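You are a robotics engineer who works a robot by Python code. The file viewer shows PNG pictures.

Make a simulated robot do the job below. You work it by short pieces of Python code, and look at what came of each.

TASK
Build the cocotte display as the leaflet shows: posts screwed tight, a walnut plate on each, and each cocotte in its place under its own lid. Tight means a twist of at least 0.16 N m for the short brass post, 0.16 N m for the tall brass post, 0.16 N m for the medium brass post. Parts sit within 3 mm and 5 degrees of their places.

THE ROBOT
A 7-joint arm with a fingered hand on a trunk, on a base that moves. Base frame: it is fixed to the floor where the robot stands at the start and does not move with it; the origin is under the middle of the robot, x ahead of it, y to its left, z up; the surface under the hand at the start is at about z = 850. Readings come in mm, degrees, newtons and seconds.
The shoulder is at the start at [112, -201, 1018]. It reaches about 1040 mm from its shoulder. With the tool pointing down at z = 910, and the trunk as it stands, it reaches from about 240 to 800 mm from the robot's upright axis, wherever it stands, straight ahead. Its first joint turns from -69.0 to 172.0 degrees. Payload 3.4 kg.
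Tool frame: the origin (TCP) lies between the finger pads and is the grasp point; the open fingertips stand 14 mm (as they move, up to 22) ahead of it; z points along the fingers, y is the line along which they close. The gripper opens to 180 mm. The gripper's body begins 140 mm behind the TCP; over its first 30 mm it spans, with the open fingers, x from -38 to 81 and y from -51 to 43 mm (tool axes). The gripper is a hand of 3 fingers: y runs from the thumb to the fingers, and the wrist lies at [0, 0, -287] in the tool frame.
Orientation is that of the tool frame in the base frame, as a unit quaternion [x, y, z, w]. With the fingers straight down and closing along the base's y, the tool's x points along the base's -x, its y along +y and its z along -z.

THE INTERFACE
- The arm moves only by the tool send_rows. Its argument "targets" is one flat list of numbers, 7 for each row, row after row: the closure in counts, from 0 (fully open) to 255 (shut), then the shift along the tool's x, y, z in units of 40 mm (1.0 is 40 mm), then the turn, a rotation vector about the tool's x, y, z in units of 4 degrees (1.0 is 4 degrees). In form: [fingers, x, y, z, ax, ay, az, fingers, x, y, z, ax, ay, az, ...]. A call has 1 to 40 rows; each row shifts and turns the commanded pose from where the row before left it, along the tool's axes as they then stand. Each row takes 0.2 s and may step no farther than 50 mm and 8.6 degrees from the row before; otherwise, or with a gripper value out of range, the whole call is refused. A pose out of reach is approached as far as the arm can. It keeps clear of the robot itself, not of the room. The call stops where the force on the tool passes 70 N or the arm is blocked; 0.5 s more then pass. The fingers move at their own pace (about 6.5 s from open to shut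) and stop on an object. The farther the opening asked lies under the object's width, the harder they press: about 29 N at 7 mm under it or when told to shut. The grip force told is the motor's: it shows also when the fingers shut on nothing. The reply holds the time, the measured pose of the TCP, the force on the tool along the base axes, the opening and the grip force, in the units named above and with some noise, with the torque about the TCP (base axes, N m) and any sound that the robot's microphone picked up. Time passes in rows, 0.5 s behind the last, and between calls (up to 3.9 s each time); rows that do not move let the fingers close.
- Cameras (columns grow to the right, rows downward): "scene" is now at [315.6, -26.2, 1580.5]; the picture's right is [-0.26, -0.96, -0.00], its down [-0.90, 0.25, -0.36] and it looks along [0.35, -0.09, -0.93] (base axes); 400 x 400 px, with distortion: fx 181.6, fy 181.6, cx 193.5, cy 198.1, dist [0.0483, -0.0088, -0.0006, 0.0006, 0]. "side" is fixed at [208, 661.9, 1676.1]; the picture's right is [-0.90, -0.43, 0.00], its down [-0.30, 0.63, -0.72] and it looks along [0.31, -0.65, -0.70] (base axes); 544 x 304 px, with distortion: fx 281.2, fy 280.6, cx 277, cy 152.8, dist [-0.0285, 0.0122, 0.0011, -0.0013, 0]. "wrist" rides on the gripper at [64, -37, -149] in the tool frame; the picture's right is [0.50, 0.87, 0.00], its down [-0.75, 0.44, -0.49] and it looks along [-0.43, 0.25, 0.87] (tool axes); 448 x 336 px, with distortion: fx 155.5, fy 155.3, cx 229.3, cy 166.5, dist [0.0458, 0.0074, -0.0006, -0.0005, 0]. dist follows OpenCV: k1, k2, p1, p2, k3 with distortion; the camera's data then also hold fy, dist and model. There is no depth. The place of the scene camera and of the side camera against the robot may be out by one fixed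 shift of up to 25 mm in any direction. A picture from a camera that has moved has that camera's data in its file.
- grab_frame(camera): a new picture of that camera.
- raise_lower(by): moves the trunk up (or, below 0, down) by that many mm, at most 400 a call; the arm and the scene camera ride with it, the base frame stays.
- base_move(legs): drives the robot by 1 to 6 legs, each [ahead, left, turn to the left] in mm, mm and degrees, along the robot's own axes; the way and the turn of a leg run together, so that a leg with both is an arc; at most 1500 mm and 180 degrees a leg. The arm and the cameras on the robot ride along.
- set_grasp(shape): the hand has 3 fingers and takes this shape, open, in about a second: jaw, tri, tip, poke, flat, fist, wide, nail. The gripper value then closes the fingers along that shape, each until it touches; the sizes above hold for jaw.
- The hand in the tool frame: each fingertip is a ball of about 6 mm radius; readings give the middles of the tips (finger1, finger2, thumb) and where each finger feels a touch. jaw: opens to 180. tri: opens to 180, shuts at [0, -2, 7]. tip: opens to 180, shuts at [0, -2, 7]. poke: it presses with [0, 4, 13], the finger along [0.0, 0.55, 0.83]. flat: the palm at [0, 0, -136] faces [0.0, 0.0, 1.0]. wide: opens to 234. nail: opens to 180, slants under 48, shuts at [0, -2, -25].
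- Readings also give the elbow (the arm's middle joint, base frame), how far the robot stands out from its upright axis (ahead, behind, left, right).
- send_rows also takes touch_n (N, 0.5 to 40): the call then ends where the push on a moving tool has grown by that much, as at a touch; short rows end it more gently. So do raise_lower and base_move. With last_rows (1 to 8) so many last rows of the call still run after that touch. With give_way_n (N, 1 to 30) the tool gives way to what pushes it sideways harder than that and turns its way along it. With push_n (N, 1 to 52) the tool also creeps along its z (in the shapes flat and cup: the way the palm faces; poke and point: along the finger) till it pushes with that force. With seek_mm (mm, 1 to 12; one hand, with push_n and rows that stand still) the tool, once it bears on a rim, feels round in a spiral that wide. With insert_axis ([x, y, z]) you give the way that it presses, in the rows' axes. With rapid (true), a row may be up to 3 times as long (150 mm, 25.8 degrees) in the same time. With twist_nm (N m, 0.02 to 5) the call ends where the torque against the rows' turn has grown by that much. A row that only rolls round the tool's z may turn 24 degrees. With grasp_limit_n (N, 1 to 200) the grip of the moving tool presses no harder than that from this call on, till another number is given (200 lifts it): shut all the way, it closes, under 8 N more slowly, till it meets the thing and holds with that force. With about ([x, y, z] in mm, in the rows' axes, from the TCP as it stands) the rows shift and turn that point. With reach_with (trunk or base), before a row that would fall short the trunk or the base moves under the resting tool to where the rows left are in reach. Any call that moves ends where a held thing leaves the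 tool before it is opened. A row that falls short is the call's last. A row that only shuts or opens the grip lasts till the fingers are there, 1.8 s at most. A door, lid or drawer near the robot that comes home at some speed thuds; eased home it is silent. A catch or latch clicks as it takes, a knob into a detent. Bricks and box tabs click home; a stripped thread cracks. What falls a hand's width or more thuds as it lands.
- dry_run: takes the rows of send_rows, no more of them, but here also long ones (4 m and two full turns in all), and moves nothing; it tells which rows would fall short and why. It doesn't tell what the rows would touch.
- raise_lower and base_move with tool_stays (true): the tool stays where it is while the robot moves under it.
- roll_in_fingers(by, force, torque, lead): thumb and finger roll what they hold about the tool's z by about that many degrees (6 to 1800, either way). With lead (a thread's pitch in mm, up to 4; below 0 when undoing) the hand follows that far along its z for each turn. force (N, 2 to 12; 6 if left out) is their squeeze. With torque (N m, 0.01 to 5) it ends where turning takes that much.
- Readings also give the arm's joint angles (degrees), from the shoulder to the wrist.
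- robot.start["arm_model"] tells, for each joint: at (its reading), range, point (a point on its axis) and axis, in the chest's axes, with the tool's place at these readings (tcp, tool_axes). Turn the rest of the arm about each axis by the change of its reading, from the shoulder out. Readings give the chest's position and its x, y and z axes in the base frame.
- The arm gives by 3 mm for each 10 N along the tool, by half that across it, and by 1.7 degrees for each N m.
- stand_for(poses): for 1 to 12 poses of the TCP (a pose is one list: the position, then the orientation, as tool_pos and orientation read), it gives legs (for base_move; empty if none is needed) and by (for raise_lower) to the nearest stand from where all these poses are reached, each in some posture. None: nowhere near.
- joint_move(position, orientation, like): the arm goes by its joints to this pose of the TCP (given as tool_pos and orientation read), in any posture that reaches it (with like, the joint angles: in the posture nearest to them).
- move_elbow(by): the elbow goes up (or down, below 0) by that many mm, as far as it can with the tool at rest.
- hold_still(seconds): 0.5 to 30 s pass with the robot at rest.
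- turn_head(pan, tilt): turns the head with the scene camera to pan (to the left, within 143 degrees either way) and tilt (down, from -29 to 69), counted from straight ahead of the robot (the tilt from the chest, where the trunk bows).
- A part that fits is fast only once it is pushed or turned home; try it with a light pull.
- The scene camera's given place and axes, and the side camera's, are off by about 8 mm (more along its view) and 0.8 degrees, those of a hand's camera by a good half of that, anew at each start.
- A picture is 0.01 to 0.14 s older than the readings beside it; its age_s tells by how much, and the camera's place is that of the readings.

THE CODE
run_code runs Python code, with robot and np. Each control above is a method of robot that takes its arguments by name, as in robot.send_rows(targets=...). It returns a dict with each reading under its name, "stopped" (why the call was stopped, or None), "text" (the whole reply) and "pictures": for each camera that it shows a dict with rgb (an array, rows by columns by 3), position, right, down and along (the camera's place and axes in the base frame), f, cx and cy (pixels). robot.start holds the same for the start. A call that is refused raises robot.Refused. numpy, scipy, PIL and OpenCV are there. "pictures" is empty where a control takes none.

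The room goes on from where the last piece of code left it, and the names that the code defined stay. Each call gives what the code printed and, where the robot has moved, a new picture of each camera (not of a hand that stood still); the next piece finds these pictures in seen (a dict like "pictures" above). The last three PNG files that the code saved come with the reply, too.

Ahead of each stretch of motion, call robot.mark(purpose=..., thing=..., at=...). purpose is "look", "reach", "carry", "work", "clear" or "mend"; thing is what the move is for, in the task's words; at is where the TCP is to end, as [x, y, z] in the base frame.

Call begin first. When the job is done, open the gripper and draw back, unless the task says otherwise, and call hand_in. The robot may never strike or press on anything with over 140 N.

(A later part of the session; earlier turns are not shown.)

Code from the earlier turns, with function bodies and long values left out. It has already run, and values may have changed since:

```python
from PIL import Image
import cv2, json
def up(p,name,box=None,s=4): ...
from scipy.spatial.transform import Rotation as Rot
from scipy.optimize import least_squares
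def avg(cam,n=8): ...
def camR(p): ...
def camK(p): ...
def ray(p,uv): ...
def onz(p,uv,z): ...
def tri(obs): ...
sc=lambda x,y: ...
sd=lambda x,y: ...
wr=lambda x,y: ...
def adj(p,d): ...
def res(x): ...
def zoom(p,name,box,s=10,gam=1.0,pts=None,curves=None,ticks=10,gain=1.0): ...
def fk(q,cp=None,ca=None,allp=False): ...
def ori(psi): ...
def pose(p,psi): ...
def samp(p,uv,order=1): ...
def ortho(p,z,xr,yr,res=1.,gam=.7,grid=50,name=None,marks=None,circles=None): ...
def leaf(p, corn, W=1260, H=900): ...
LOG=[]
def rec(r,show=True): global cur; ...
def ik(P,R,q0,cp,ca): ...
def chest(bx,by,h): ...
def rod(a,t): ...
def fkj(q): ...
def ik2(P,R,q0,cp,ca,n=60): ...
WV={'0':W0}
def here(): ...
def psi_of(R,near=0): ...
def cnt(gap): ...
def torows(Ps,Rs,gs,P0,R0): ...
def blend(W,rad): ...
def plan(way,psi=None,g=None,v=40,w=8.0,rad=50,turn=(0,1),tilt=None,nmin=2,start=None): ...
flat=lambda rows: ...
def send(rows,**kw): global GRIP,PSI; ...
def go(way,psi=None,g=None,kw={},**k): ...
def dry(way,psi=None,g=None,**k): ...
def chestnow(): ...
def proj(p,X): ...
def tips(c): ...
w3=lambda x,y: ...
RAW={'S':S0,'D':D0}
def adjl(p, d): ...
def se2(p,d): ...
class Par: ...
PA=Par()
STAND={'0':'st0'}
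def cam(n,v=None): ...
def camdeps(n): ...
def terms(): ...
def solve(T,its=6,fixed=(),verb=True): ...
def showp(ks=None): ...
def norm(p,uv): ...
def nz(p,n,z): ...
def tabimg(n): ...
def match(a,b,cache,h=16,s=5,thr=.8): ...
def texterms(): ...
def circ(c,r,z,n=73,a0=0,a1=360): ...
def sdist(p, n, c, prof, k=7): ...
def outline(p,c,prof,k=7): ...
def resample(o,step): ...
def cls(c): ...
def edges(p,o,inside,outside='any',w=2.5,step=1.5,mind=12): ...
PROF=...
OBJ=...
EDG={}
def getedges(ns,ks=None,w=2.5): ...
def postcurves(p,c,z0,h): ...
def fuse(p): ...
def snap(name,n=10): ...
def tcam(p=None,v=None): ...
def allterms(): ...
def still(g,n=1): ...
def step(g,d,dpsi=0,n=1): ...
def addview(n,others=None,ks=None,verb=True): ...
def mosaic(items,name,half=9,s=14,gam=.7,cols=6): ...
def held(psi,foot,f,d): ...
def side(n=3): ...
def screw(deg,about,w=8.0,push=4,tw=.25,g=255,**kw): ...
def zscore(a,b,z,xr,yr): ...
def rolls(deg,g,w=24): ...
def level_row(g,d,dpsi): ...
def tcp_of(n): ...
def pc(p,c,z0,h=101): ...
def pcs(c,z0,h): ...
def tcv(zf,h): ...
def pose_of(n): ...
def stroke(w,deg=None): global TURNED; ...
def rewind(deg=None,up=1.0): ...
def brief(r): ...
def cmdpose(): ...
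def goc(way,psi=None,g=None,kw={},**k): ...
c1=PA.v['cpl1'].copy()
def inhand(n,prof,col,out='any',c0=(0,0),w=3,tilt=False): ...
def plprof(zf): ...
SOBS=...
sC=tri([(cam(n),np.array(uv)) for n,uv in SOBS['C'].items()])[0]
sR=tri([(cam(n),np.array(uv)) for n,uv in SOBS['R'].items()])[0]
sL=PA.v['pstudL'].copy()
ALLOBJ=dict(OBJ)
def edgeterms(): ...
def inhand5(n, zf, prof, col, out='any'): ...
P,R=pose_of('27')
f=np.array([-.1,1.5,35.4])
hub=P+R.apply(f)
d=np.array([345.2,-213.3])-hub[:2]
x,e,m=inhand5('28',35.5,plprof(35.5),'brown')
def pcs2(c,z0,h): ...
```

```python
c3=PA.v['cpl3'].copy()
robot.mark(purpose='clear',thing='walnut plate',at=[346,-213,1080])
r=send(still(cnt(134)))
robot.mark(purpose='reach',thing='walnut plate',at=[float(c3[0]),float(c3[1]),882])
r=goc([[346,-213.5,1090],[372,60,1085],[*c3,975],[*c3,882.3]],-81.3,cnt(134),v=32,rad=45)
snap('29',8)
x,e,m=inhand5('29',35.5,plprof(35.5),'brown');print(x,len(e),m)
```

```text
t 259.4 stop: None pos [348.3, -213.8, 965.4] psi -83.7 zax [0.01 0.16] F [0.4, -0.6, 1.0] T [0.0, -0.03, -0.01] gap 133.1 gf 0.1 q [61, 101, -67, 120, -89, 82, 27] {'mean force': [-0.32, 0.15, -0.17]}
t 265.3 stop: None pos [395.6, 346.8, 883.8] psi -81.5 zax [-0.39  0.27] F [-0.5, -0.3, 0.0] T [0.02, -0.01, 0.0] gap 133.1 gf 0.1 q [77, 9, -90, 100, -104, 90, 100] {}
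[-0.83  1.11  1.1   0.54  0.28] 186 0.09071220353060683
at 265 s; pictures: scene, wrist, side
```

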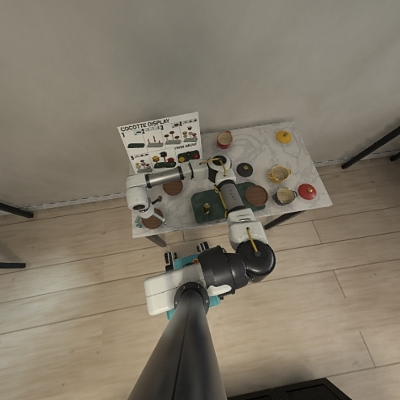

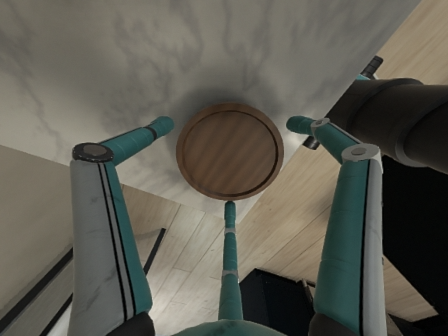

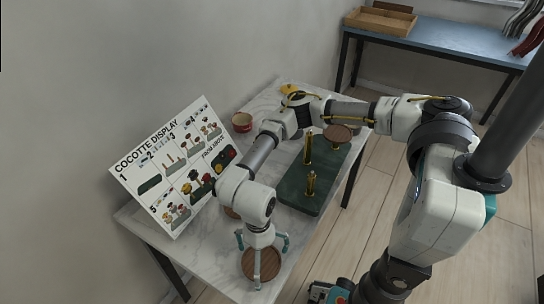

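```python
dd=here()[1].apply([-.8,.3,0]);r=send(step(255,[dd[0],dd[1],-1.1])+still(255,3),grasp_limit_n=14)
del OBJ['pl3']
sLc=np.array([355.6,55.1]);T_=sLc-ori(-85).apply([0,1.5,0])[:2]
robot.mark(purpose='carry',thing='walnut plate',at=[357,55,1016])
r=goc([[*c3,1010],[*(T_+[10,75]),1056],[*T_,1056],[*T_,1039]],-85,255,v=24,rad=50)
snap('30',10)
x,e,m=inhand5('30',35.5,plprof(35.5),'brown');print(x,len(e),m)
addview('30',others=['S','D','0','1','2'],verb=False);solve(allterms(),2)
def hubof(x,zf=35.5): return x[:3]+Rot.from_rotvec(np.radians([x[3],x[4],0])).apply([0,0,zf])
P,R=pose_of('30');f=hubof(x);hub=P+R.apply(f);print(P,f,hub)
```

```text
t 266.8 stop: None pos [394.8, 347.9, 882.1] psi -81.5 zax [-0.31  0.19] F [1.3, 0.6, 0.6] T [0.01, -0.02, 0.01] gap 109.2 gf 14.4 q [77, 9, -90, 100, -104, 90, 100] {'mean force': [0.24, -0.06, 0.2], 'touch': 3}
t 271.7 stop: None pos [357.3, 54.6, 1038.2] psi -84.6 zax [-0.34 -0.31] F [0.1, -0.4, -2.2] T [-0.01, 0.03, 0.01] gap 108.6 gf 14.2 q [88, 57, -76, 132, -84, 100, 80] {'touch': 3}
[ 0.02  1.85 -1.03  0.42  0.49] 179 0.10114896833451105
{'pt': (143, 0.28), 'kn': (6, 1.2), 'tex': (2994, 0.53), 'eplate': (3852, 0.26), 'elid': (1523, 0.32), 'epot': (1411, 0.52), 'tips': (12, 1.31)}
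[ 357.57   53.96 1039.05] [ 0.32  1.59 34.47] [ 355.76   53.59 1004.6 ]
at 272 s; pictures: scene, wrist, side
```

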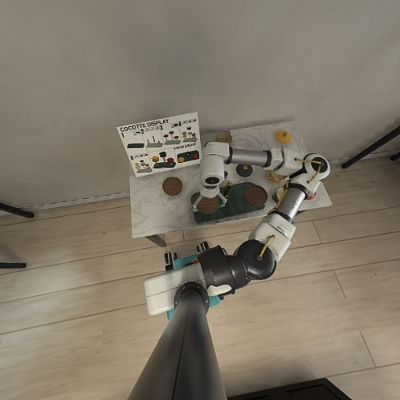

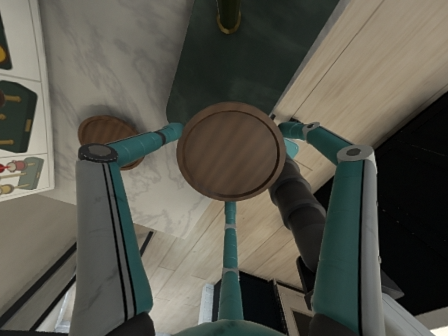

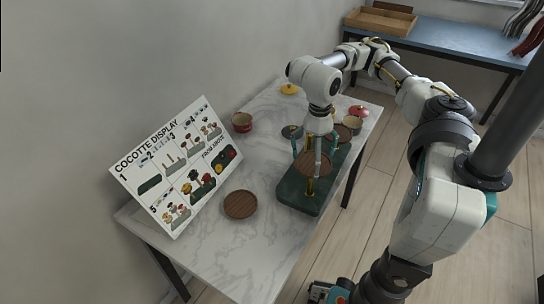

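```python
d=sLc-hub[:2]
r=send(step(255,[*(d*.9),-2])+step(255,[0,0,-28],n=11),touch_n=5)
hz=(here()[0]+here()[1].apply(f));print(hz)
if hz[2]<984:
    robot.mark(purpose='work',thing='walnut plate',at=[357,55,1014])
    r=send(still(255,4),push_n=8);print(here()[0]+here()[1].apply(f))
snap('31',6);x,e,m=inhand5('31',35.5,plprof(35.5),'brown');print(x,len(e),m,here()[0]+here()[1].apply(hubof(x)))
```

```text
t 274.7 stop: stopped in row 12: the force on the tool changed by as much as was ask pos [357.1, 56.8, 1013.9] psi -85.2 zax [-0.31  0.34] F [-0.2, 0.6, -0.4] T [0.0, 0.04, 0.03] gap 108.5 gf 14.1 q [86, 58, -79, 132, -87, 97, 79] {'touch': 3}
[355.3   56.82 979.44]
t 275.7 stop: None pos [356.8, 56.8, 1013.4] psi -85.2 zax [-0.23  0.25] F [0.5, -0.8, 5.2] T [0.01, 0.01, 0.0] gap 108.5 gf 13.6 q [86, 58, -79, 132, -88, 97, 79] {'mean force': [0.37, -1.15, 2.68], 'touch': 3}
[355.05  56.77 978.94]
[-0.03  1.8  -1.69  0.3   0.63] 185 0.11784081686789262 [355.03  56.73 979.6 ]
at 276 s; pictures: scene, wrist, side
```

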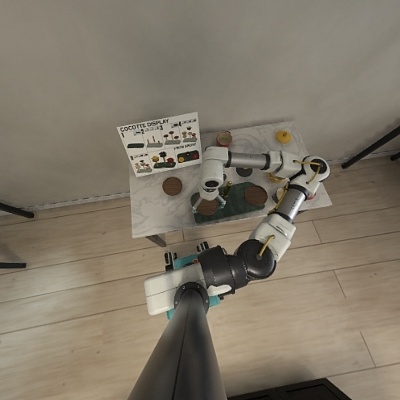

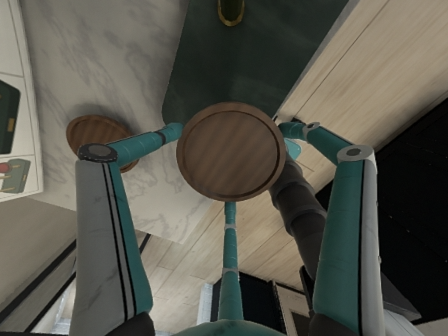

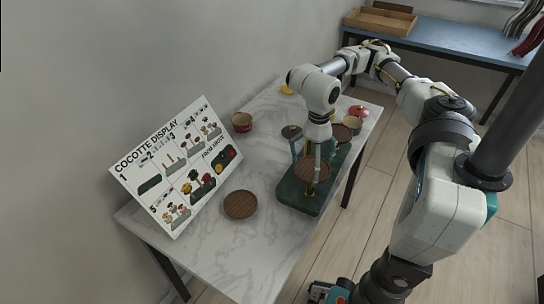

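```python
c2=PA.v['cpl2'].copy()
robot.mark(purpose='clear',thing='walnut plate',at=[356,56,1060])
r=send(still(cnt(134)))
robot.mark(purpose='reach',thing='walnut plate',at=[float(c2[0]),float(c2[1]),882])
r=goc([[356,55.5,1062],[*c2,1045],[*c2,881.8]],-40,cnt(134),v=26,rad=55,turn=(.15,.8))
snap('32',8)
x,e,m=inhand5('32',35.5,plprof(35.5),'brown');print(x,len(e),m)
```

```text
t 277.9 stop: None pos [357.2, 56.8, 1014.3] psi -85.2 zax [-0.23  0.25] F [-1.0, -0.5, -1.2] T [0.02, 0.01, 0.02] gap 132.2 gf 0.0 q [86, 58, -79, 132, -87, 97, 79] {'mean force': [-0.21, -0.47, -0.45]}
t 282.3 stop: None pos [555.8, 195.7, 883.1] psi -40.1 zax [0. 0.] F [0.8, 0.1, -0.5] T [0.0, -0.05, -0.02] gap 132.2 gf 0.0 q [78, 28, -87, 88, -102, 86, 110] {}
[-0.69  1.07 -1.05  0.29  0.04] 210 0.11707246589185571
at 282 s; pictures: scene, wrist, side
```

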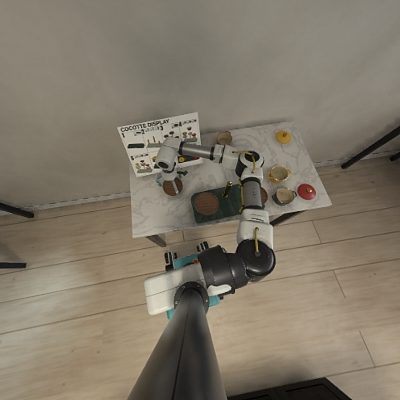

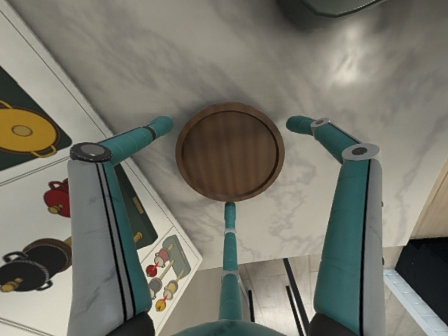

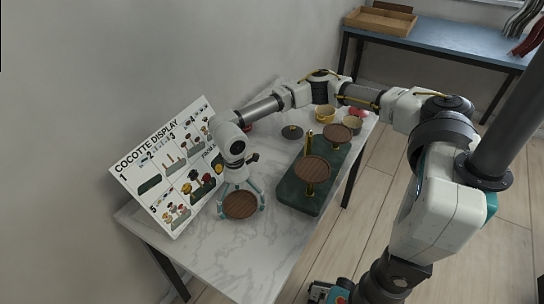

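```python
addview('32',others=['S','D','1','2','3'],verb=False);solve(allterms(),2);print(tcp_of('32'))
dd=here()[1].apply([-.6,.3,0]);r=send(step(255,[dd[0],dd[1],0])+still(255,3),grasp_limit_n=14)
del OBJ['pl2']
sCc=np.array([420.5,-81.5]);T_=sCc-ori(-43.7).apply([0,1.6,0])[:2]
robot.mark(purpose='carry',thing='walnut plate',at=[421,-82,1064])
r=goc([[*c2,1040],[*(T_+[55,90]),1104],[*T_,1104],[*T_,1088]],-43.7,255,v=24,rad=50)
snap('33',10)
x,e,m=inhand5('33',35.5,plprof(35.5),'brown');print(x,len(e),m)
addview('33',others=['S','D','0','1','2'],verb=False);solve(allterms(),2)
P,R=pose_of('33');f=hubof(x);hub=P+R.apply(f);print(P,f,hub)
```

```text
{'pt': (143, 0.28), 'kn': (6, 1.21), 'tex': (3036, 0.54), 'eplate': (4050, 0.26), 'elid': (1523, 0.32), 'epot': (1411, 0.52), 'tips': (12, 1.34)}
[555.37 194.31 881.65]
t 284.0 stop: None pos [555.8, 195.4, 883.1] psi -40.1 zax [0. 0.] F [-0.8, -0.7, 0.5] T [0.02, 0.01, 0.01] gap 108.4 gf 14.1 q [78, 28, -87, 88, -102, 86, 110] {'mean force': [-0.03, -1.11, 0.23], 'touch': 3}
t 289.2 stop: None pos [422.2, -83.8, 1088.4] psi -43.7 zax [-0.32 -0.13] F [0.0, -0.2, -2.1] T [-0.02, -0.03, 0.0] gap 108.4 gf 14.1 q [91, 74, -73, 117, -83, 105, 90] {'touch': 3}
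[-0.79  2.64 -1.3   0.63 -0.07] 155 0.1177546328894883
{'pt': (143, 0.28), 'kn': (6, 1.21), 'tex': (3100, 0.53), 'eplate': (4050, 0.26), 'elid': (1644, 0.31), 'epot': (1471, 0.5), 'tips': (12, 1.35)}
[ 421.78  -83.91 1088.39] [-0.84  2.25 34.2 ] [ 420.66  -81.82 1054.19]
at 289 s; pictures: scene, wrist, side
```

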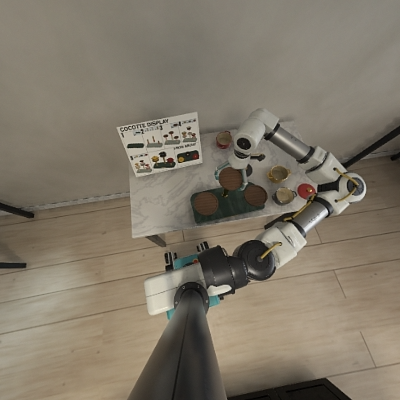

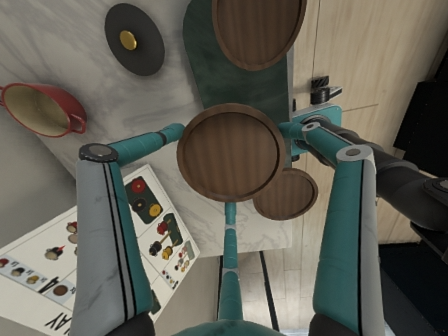

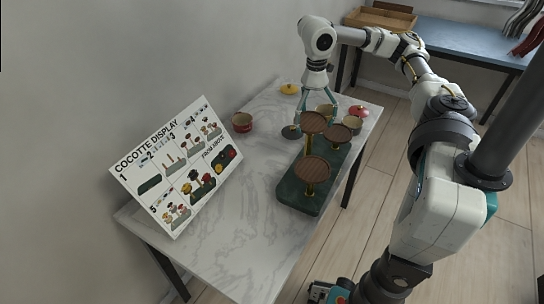

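```python
d=sCc-hub[:2]
r=send(step(255,[*(d*.9),-2])+step(255,[0,0,-28],n=11),touch_n=5)
hz=(here()[0]+here()[1].apply(f));print(hz)
if hz[2]<1034:
    robot.mark(purpose='work',thing='walnut plate',at=[421,-83,1064])
    r=send(still(255,4),push_n=8);print(here()[0]+here()[1].apply(f))
snap('34',8);x,e,m=inhand5('34',35.5,plprof(35.5),'brown');print(x,len(e),m,here()[0]+here()[1].apply(hubof(x)))
```

```text
t 292.3 stop: stopped in row 12: the force on the tool changed by as much as was ask pos [422.2, -83.7, 1062.8] psi -43.7 zax [-0.32 -0.13] F [-0.8, -0.4, 0.5] T [0.04, 0.0, 0.02] gap 108.0 gf 13.7 q [88, 75, -74, 118, -85, 103, 90] {'touch': 3}
[ 421.06  -81.57 1028.6 ]
t 293.2 stop: None pos [422.2, -83.7, 1062.3] psi -43.7 zax [-0.26  0.02] F [-1.1, -1.5, 5.1] T [0.07, 0.01, -0.02] gap 108.0 gf 13.5 q [88, 75, -74, 118, -85, 102, 90] {'mean force': [-0.95, -0.48, 2.74], 'touch': 3}
[ 421.1   -81.48 1028.11]
[-0.58  2.59 -2.04  0.34 -0.03] 167 0.10312358840505263 [ 420.84  -81.55 1028.84]
at 293 s; pictures: scene, wrist, side
```

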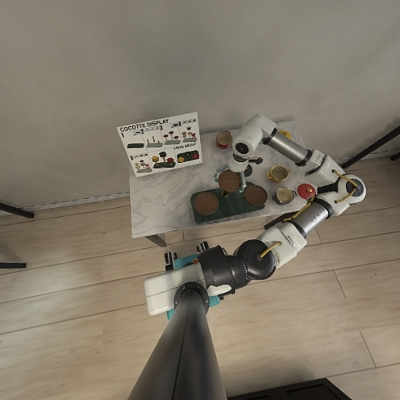

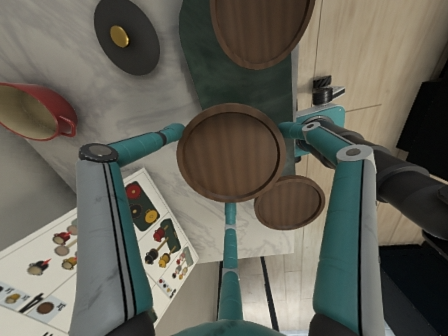

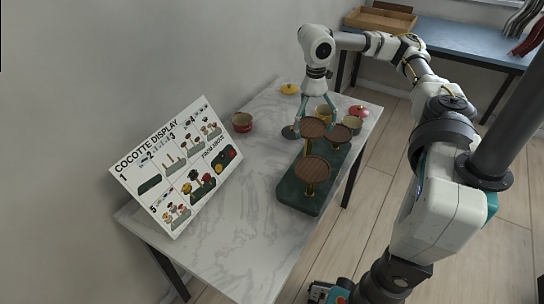

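```python
addview('34',others=['S','D','0','1','2'],verb=False);addview('19',others=['S','D','1','2','3'],verb=False);addview('31',others=['S','D','1','2'],verb=False);solve(allterms(),2);showp(['zt','pot','lid','ccY','ccB','ccR','ckY','ckB','ckR','st0','plTL','plTR','plBR'])
TL,TR,BR=[PA.v['pl'+k] for k in('TL','TR','BR')];ex=(TR-TL)/np.linalg.norm(TR-TL);ey=BR-TR;ey-=ex*(ey@ex);ey/=np.linalg.norm(ey)
def leafv(n,u0,u1,v0,v1,res=.2):
    U,V=np.meshgrid(np.arange(u0,u1,res),np.arange(v0,v1,res));X=TL+U.ravel()[:,None]*ex+V.ravel()[:,None]*ey;p=cam(n)
    return (255*np.clip(samp(p,proj(p,X),3).reshape(U.shape+(3,))/210,0,1)**.7).astype(np.uint8)
Image.fromarray(np.vstack([np.hstack([leafv(n,260,415,195,280) for n in row]) for row in[['2','24'],['32','21']]])).save('a.png')
zt=PA.v['zt'][0];zr=zt+PA.v['pot'][1]
rows=[]
for k,ns in[('cY',['0','1','15','20']),('cB',['0','15','18','20']),('cR',['1','24','33','16'])]:
    c=PA.v['c'+k];rows.append(np.hstack([ortho(cam(n),zr-8,(c[0]-80,c[0]+79.9),(c[1]-80,c[1]+79.9),.45,grid=20,marks=[c]) for n in ns]))
Image.fromarray(np.vstack(rows)).save('b.png')
```

```text
{'pt': (143, 0.28), 'kn': (6, 1.24), 'tex': (3390, 0.54), 'eplate': (4050, 0.26), 'elid': (1763, 0.3), 'epot': (1511, 0.49), 'tips': (12, 1.34)}
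zt [847.06] +- [0.58]
pot [49.37 50.87 45.64  2.06] +- [0.1  0.14 0.1  0.14]
lid [50.42  9.28  4.81] +- [0.07 0.12 0.12]
ccY [ 458.6  -427.23] +- [0.29 0.32]
ccB [ 322.03 -395.95] +- [0.26 0.28]
ccR [ 780.01 -197.07] +- [0.33 0.27]
ckY [ 714.99 -586.26] +- [0.43 0.48]
ckB [ 554.24 -257.78] +- [0.2 0.2]
ckR [ 321.2  -548.79] +- [0.36 0.39]
st0 [ 1.01  0.75 -0.04] +- [0.82 0.6  0.08]
plTL [ 834.51  389.59 1110.22] +- [2.82 1.63 2.4 ]
plTR [ 823.11  -28.51 1111.41] +- [2.4  1.47 1.57]
plBR [673.6  -24.32 853.22] +- [2.43 1.84 3.31]
at 293 s; pictures: a.png, b.png
```

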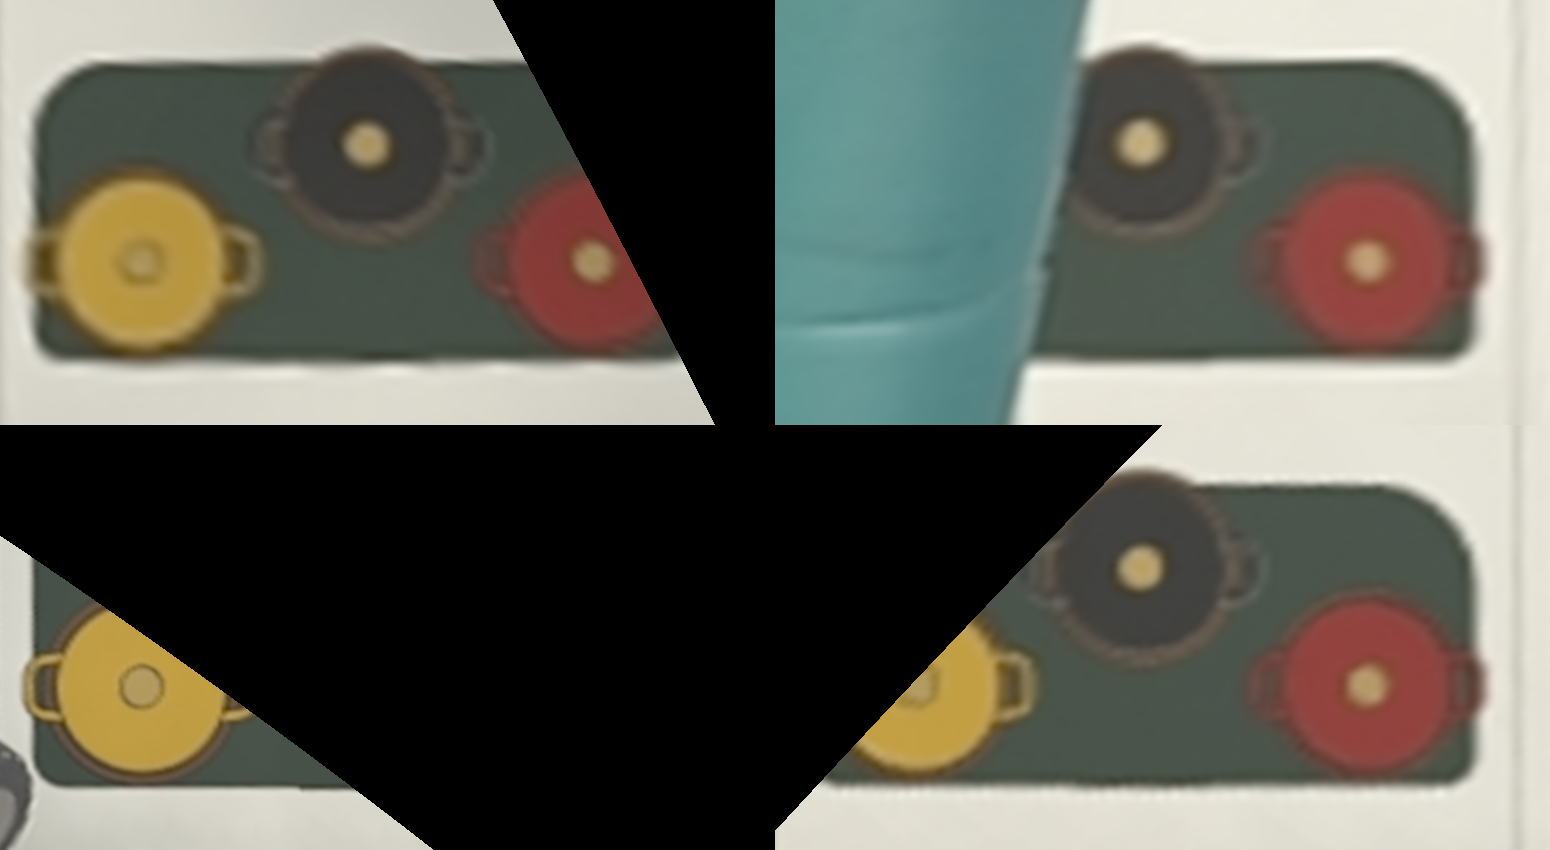

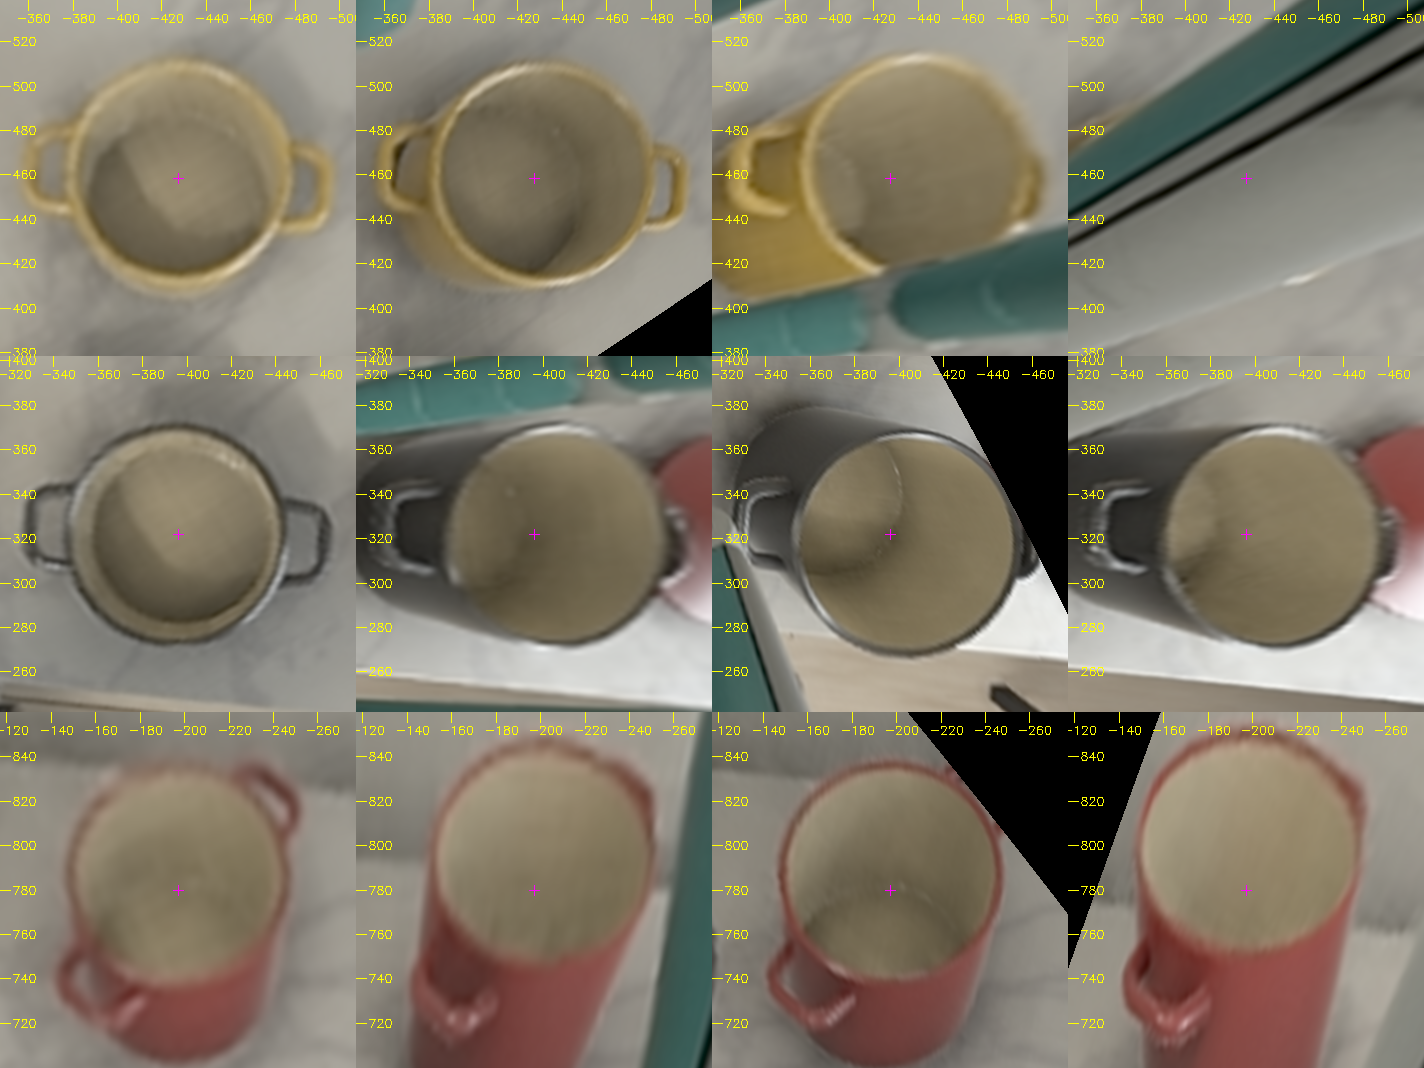

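```python
tc=tcam()
for nm,uvs in[('gap136',[(165,122),(149,131),(93,152)]),('plate grip',[(175,129),(161,138),(98,153)]),('post grip',[(216,150),(200,155),(142,159)])]:
    d=ray(tc,uvs);t=-tc['position'][0]/d[:,0];print(nm,(tc['position']+d*t[:,None])[:,1:].round().tolist())
cY=PA.v['ccY'].copy();cB=PA.v['ccB'].copy();cR=PA.v['ccR'].copy()
robot.mark(purpose='clear',thing='walnut plate',at=[421,-82,1105])
r=send(still(cnt(134)))
r=goc([[421.5,-83,1105]],-52,cnt(134),v=18,turn=(.4,1))
robot.mark(purpose='reach',thing='yellow cocotte',at=[float(cY[0]),float(cY[1]),882])
r=rec(robot.base_move(legs=[[32,-316,0]]),False);brief(r);print(r['robot x, y, heading'])
snap('35',10);STAND['35']='stB';PA.add('stB',np.zeros(3),[3,3,.3])
addview('35',others=['S','D','0','1','2']);solve(allterms(),3);showp(['stB','v35']);print(tcp_of('35'))
```

```text
gap136 [[-76.0, 12.0], [-77.0, -22.0], [-83.0, -72.0]]
plate grip [[-64.0, 7.0], [-66.0, -24.0], [-82.0, -72.0]]
post grip [[-17.0, 8.0], [-31.0, -20.0], [-64.0, -61.0]]
t 295.6 stop: None pos [422.6, -83.8, 1063.0] psi -43.7 zax [-0.32 -0.13] F [-0.3, -0.2, -0.4] T [-0.03, -0.01, 0.01] gap 133.9 gf 0.1 q [88, 75, -74, 118, -85, 103, 90] {'mean force': [-0.23, 0.0, -0.42]}
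t 296.9 stop: None pos [421.3, -82.0, 1106.2] psi -52.2 zax [0.   0.26] F [0.2, -0.6, 0.9] T [0.01, -0.01, 0.0] gap 134.0 gf 0.1 q [91, 73, -70, 116, -81, 107, 82] {}
t 299.7 stop: None pos [453.3, -399.7, 1105.0] psi -52.0 zax [-0.05  0.1 ] F [0.9, -0.5, 0.6] T [0.01, -0.03, 0.0] gap 134.0 gf 0.0 q [91, 73, -70, 116, -82, 108, 82] {}
[67.3, -92.6, 0.2]
[('S', 40), ('D', 37), ('0', 17), ('1', 28), ('2', 5)] [('kB', 68), ('kY', 49), ('kR', 57), ('cY', 18), ('cR', 33)]
{'pt': (143, 0.28), 'kn': (6, 1.24), 'tex': (3644, 0.54), 'eplate': (4050, 0.26), 'elid': (1937, 0.31), 'epot': (1562, 0.49), 'tips': (12, 1.33)}
stB [-1.19  0.12  0.06] +- [0.88 0.59 0.08]
v35 [-0.03  0.    0.02  0.02  0.01  0.01] +- [0.49 0.49 0.26 0.03 0.04 0.08]
[ 452.37 -399.48 1105.39]
at 300 s; pictures: scene, wrist, side
```

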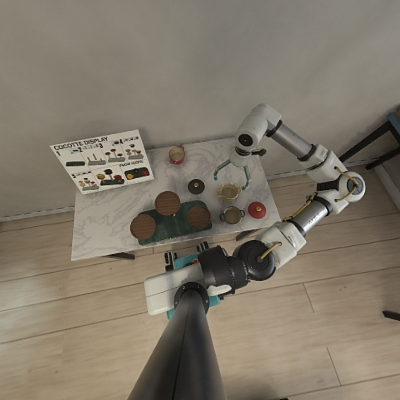

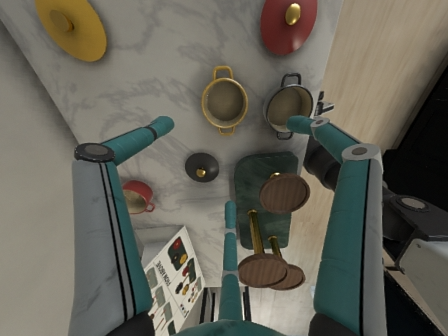

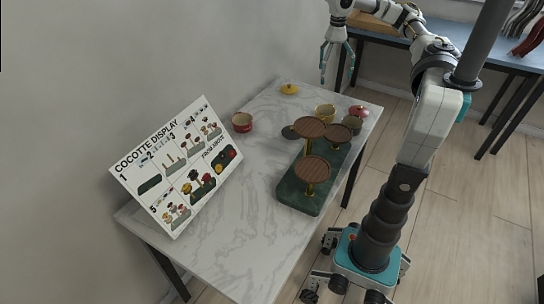

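```python
_snap=snap
def snap(name,n=10):
    STAND[name]='stB';return _snap(name,n)
def w2r(c): return np.array(c[:2])-PA.v['stB'][:2]*.6
robot.mark(purpose='reach',thing='yellow cocotte',at=[float(cY[0]),float(cY[1]),884])
r=goc([[*w2r(cY),980],[*w2r(cY),883.5]],-86.1,cnt(120),v=22,rad=50,turn=(0,.6))
snap('36',8)
def potprof(zf): v=PA.v['pot'];return [(v[0],zf-v[1]),(v[2],zf-v[3])]
def toolortho(n,z,name=None,half=85,res=.25,circles=None,gam=.7):
    p=tcam(WV[n]);xs=np.arange(-half,half,res);X,Y=np.meshgrid(xs,xs);a=samp(p,proj(p,np.c_[X.ravel(),Y.ravel(),np.full(X.size,z)]),3).reshape(X.shape+(3,))
    a=np.ascontiguousarray((255*np.clip(a/255,0,1)**gam).astype(np.uint8));m=int(half/res)
    for v in range(-80,81,20):
        k=int((v+half)/res);cv2.line(a,(k,0),(k,8),(255,255,0),1);cv2.putText(a,str(v),(k-10,20),0,.4,(255,255,0),1);cv2.line(a,(0,k),(8,k),(255,255,0),1);cv2.putText(a,str(v),(10,k+4),0,.4,(255,255,0),1)
    for c in circles or []:cv2.circle(a,(int((c[0]+half)/res*16),int((c[1]+half)/res*16)),int(c[2]/res*16),(0,255,255),1,cv2.LINE_AA,4)
    if name:Image.fromarray(a).save(name)
    return a
zf=here()[0][2]-zt;x,e,m=inhand5('36',zf,potprof(zf),'yellow');print(zf,x,len(e),m)
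toolortho('36',zf-43,'a.png');
```

```text
t 302.8 stop: None pos [458.5, -426.5, 883.5] psi -86.1 zax [0. 0.] F [-0.3, 0.8, -0.5] T [0.02, -0.02, -0.02] gap 121.4 gf 0.0 q [68, 77, -80, 114, -100, 81, 41] {}
36.43862646668401 [-1.03  1.69  4.12  0.12 -0.49] 156 0.135339131565553
at 303 s; pictures: scene, wrist, side, a.png
```

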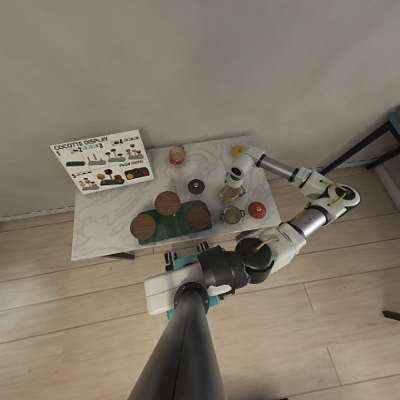

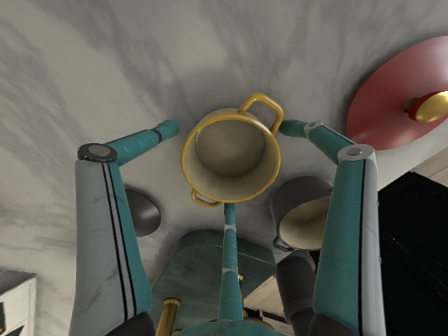

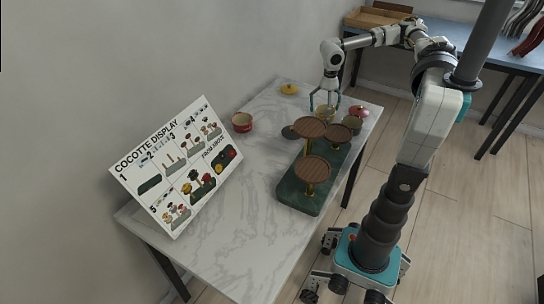

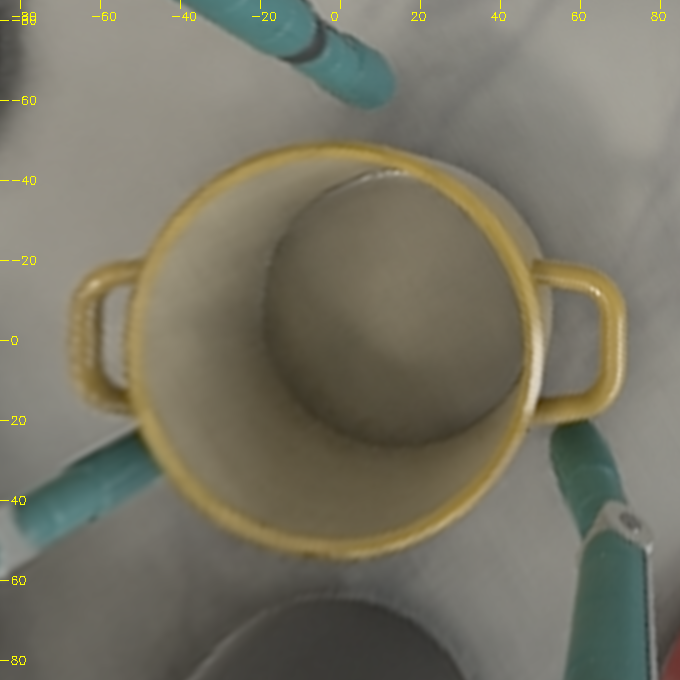

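```python
addview('36',others=['S','D','0','1','35'],ks=['kB','kR','cB'],verb=False);solve(allterms(),2);P,R=pose_of('36');print(P,'pot in tool',R.inv().apply(np.r_[PA.v['ccY'],zt]-P))
r=send(still(255,3),grasp_limit_n=16)
snap('37',6);x,e,m=inhand5('37',zf,potprof(zf),'yellow');print(x,len(e),m,cur['touch'],cur['fingertips'])
toolortho('37',zf-39,'a.png');
```

```text
{'pt': (143, 0.28), 'kn': (6, 1.23), 'tex': (3764, 0.54), 'eplate': (4050, 0.26), 'elid': (2015, 0.32), 'epot': (1588, 0.48), 'tips': (12, 1.36)}
[ 459.45 -426.09  883.6 ] pot in tool [ 1.39  0.58 36.54]
t 305.0 stop: None pos [459.0, -426.2, 883.1] psi -86.3 zax [-0.25 -0.07] F [1.9, 0.2, -0.6] T [0.02, -0.03, 0.06] gap 90.2 gf 15.7 q [68, 77, -80, 114, -100, 81, 42] {'mean force': [0.17, 0.3, 0.06], 'touch': 3}
[-0.59  2.22  3.06  0.28 -0.22] 156 0.2275197156990271 [[43.2, 24.9, 6.6], [-40.4, 24.1, 6.9], [-0.1, -48.3, 6.9]] [[45.8, 27.4, 6.7], [-44.1, 25.4, 7.3], [-0.2, -51.1, 7.2]]
at 305 s; pictures: scene, wrist, side, a.png
```

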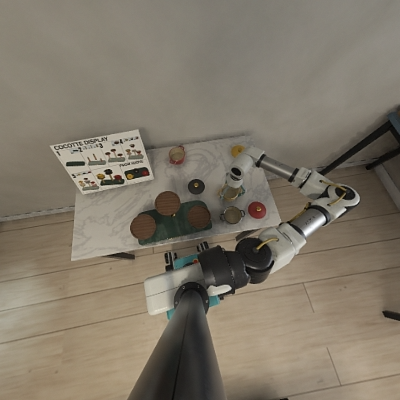

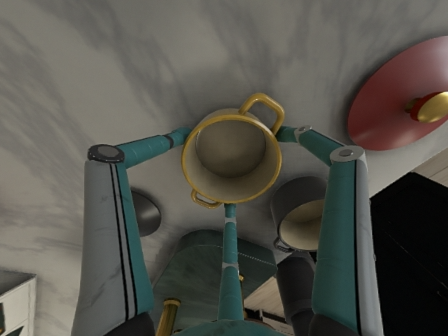

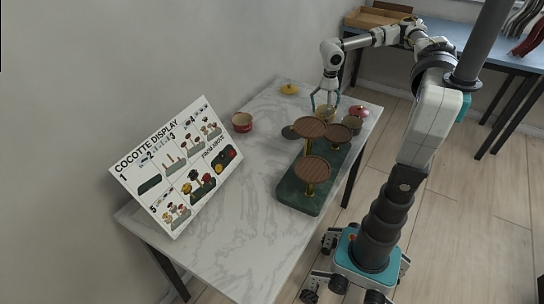

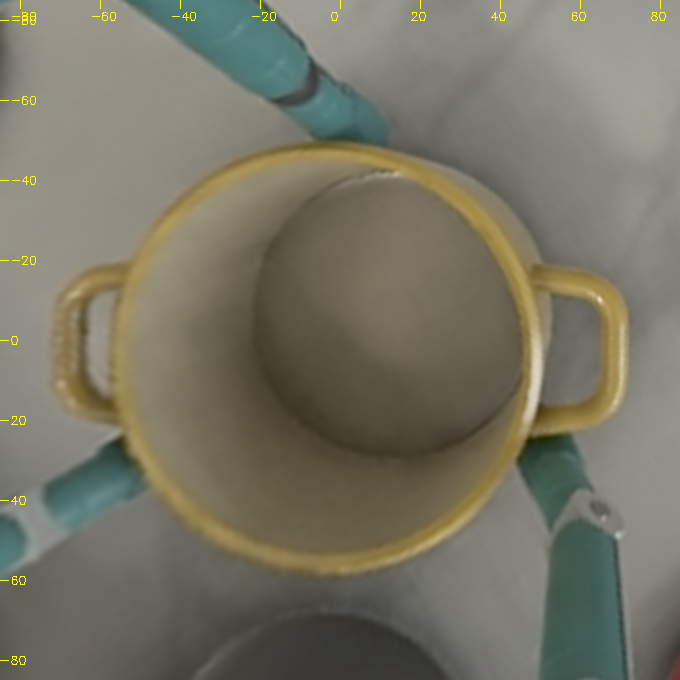

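```python
del OBJ['cY']
T_=w2r(sLc)-ori(-88.2).apply([1.0,1.3,0])[:2]
robot.mark(purpose='carry',thing='yellow cocotte',at=[357,55,1045])
r=goc([[459,-426.3,1060],[420,-220,1128],[*T_,1128],[*T_,1055]],-88.2,255,v=28,rad=45)
snap('38',10)
def ridge(p,o,col,w=3):
    P,N=resample(o,1.5);ts=np.arange(-w,w+.01,.125);H,W=p['rgb'].shape[:2];ok=(P[:,0]>6)&(P[:,0]<W-7)&(P[:,1]>6)&(P[:,1]<H-7);P=P[ok];N=N[ok]
    A=samp(p,P[:,None]+N[:,None]*ts[None,:,None],3)
    S={'yellow':(A[...,0]-A[...,2]),'red':(A[...,0]-A[...,1]),'black':-A.mean(2)}[col]
    th=(S.max(1)+np.maximum(S[:,0],S[:,-1]))/2;Wt=np.clip(S-th[:,None],0,None);ok=(S.max(1)-th>5)&~cls(A)['teal'].any(1)
    t=(Wt*ts).sum(1)/(Wt.sum(1)+1e-9);return (P+N*t[:,None])[ok]
def rimfit(ns,c,col,r0=47.5,z0=None,fixr=False):
    x=np.array([*c[:2],zt+50 if z0 is None else z0,r0])
    for w in(4,3):
        E=[(p,norm(p,e)) for p in[cam(n) if isinstance(n,str) else n for n in ns] for e in[ridge(p,proj(p,circ(x,x[3],x[2])),col,w)] if len(e)>10]
        s=least_squares(lambda x:np.concatenate([sdist(p,e,x,[(x[3],x[2])]) for p,e in E]),x,loss='cauchy',f_scale=.3) if not fixr else least_squares(lambda x:np.concatenate([sdist(p,e,x,[(r0,x[2])]) for p,e in E]),x[:3],loss='cauchy',f_scale=.3)
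        x=np.r_[s.x,r0][:4]
    return x,[len(e) for p,e in E],round(np.median(abs(s.fun)),2)
xr=rimfit(['0','1','35','36','15','16'],cY,'yellow');print(xr);RC=xr[0][3];HC=xr[0][2]-zt
for n in['36','37','38']: print(n,rimfit([tcam(WV[n])],(0,1),'yellow',RC,36.5-HC,True))
addview('38',others=['S','D','1','2'],verb=False);solve(allterms(),2);print(tcp_of('38'))
p=cam('38');a=zoom(p,None,(165,80,301,216),5,.7,curves=[proj(p,circ(sLc,58.6,1013.4))])
Image.fromarray(np.hstack([a,toolortho('38',-5)])).save('a.png')
```

```text
t 311.8 stop: None pos [357.4, 57.8, 1055.4] psi -88.1 zax [0. 0.] F [-1.0, 0.7, -4.1] T [-0.03, -0.04, -0.01] gap 89.9 gf 16.0 q [102, 2, -88, 106, -80, 89, 106] {'touch': 3}
(array([ 458.76, -427.23,  896.08,   47.67]), [71, 106, 95, 184, 43, 42], np.float64(0.22))
36 (array([  1.21,   0.51, -12.59,  47.67]), [185], np.float64(0.23))
37 (array([  1.66,   1.03, -13.59,  47.67]), [186], np.float64(0.24))
38 (array([  1.61,   2.1 , -13.57,  47.67]), [189], np.float64(0.12))
{'pt': (143, 0.28), 'kn': (6, 1.22), 'tex': (3900, 0.54), 'eplate': (4050, 0.26), 'elid': (2015, 0.32), 'epot': (1588, 0.49), 'tips': (12, 1.41)}
[ 356.37   56.66 1056.29]
at 312 s; pictures: scene, wrist, side, a.png
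```

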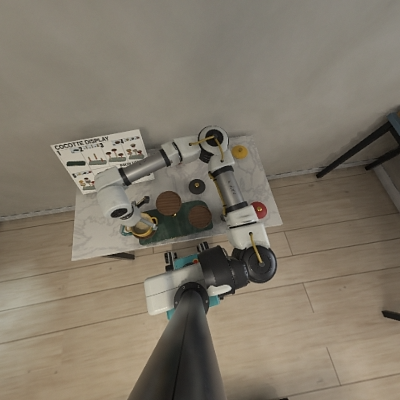

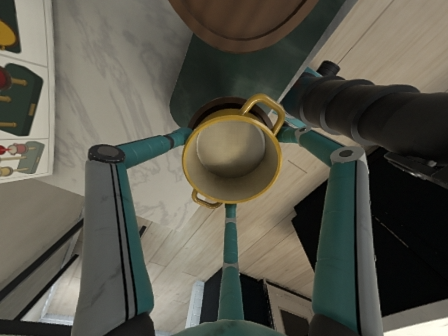

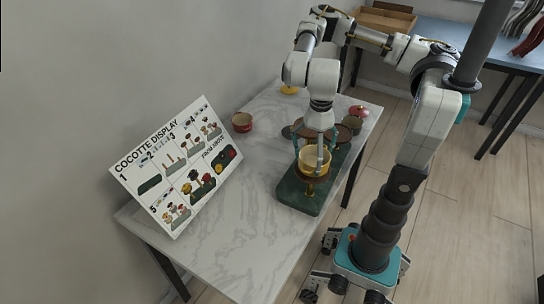

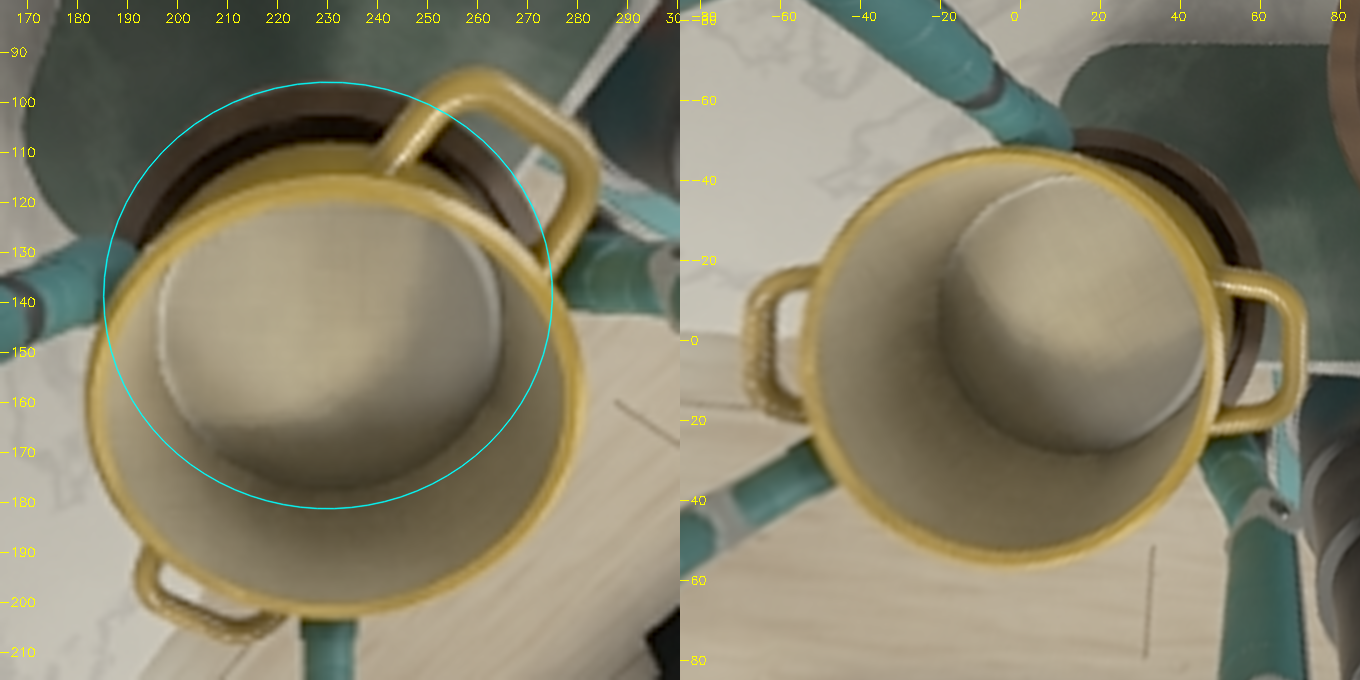

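```python
P,R=pose_of('38');d=sLc-(P+R.apply([1.6,1.8,35.5]))[:2];print(d)
r=send(step(255,[*d,-2])+step(255,[0,0,-18],n=8),touch_n=4)
snap('39',6);addview('39',others=['S','D','1','2','38'],verb=False);solve(allterms(),2);print(tcp_of('39'),rimfit(['39'],sLc,'yellow',RC,here()[0][2]+13.5,True))
```

```text
[1.11 0.  ]
t 313.7 stop: stopped in row 7: the force on the tool changed by as much as was aske pos [357.3, 55.4, 1046.5] psi -88.1 zax [0. 0.] F [-0.1, 0.6, -2.6] T [0.03, 0.03, -0.03] gap 89.8 gf 16.1 q [101, 3, -89, 107, -81, 89, 106] {'touch': 3}
{'pt': (143, 0.28), 'kn': (6, 1.22), 'tex': (4088, 0.54), 'eplate': (4050, 0.26), 'elid': (2015, 0.32), 'epot': (1588, 0.49), 'tips': (12, 1.41)}
[ 357.8    54.94 1046.48] (array([ 355.46,   53.44, 1060.38,   47.67]), [189], np.float64(0.11))
at 314 s; pictures: scene, wrist, side
```

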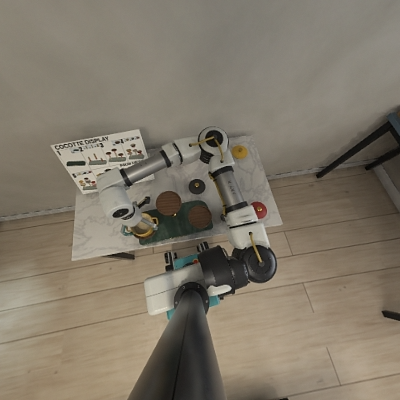

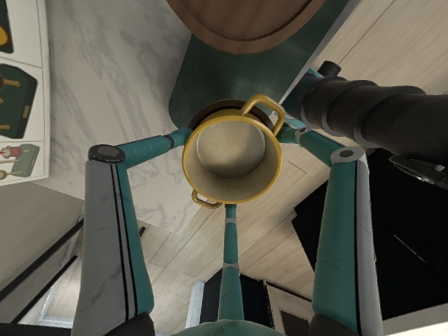

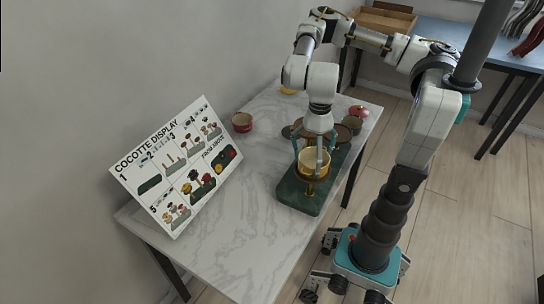

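```python
r=send(step(255,[.2,1.4,0])+step(255,[0,0,-1.6]))
snap('40',8);addview('40',others=['S','D','1','2','38'],verb=False);solve(allterms(),2);print(tcp_of('40'),rimfit(['40'],sLc,'yellow',RC,here()[0][2]+13.5,True))
p=cam('40');zoom(p,'a.png',(175,85,295,150),9,.6,curves=[proj(p,circ(sLc,58.6,1013.4)),proj(p,circ(sLc,RC,1059.5))]);
```

```text
t 314.2 stop: None pos [358.8, 57.0, 1045.6] psi -88.1 zax [0. 0.] F [-0.5, -1.3, -2.5] T [-0.05, 0.06, 0.01] gap 89.8 gf 15.9 q [101, 2, -89, 106, -81, 89, 106] {'touch': 3}
{'pt': (143, 0.28), 'kn': (6, 1.23), 'tex': (4264, 0.53), 'eplate': (4050, 0.26), 'elid': (2015, 0.32), 'epot': (1588, 0.49), 'tips': (12, 1.43)}
[ 357.95   55.48 1046.51] (array([ 355.6 ,   53.92, 1060.31,   47.67]), [189], np.float64(0.11))
at 314 s; pictures: scene, wrist, side, a.png
```

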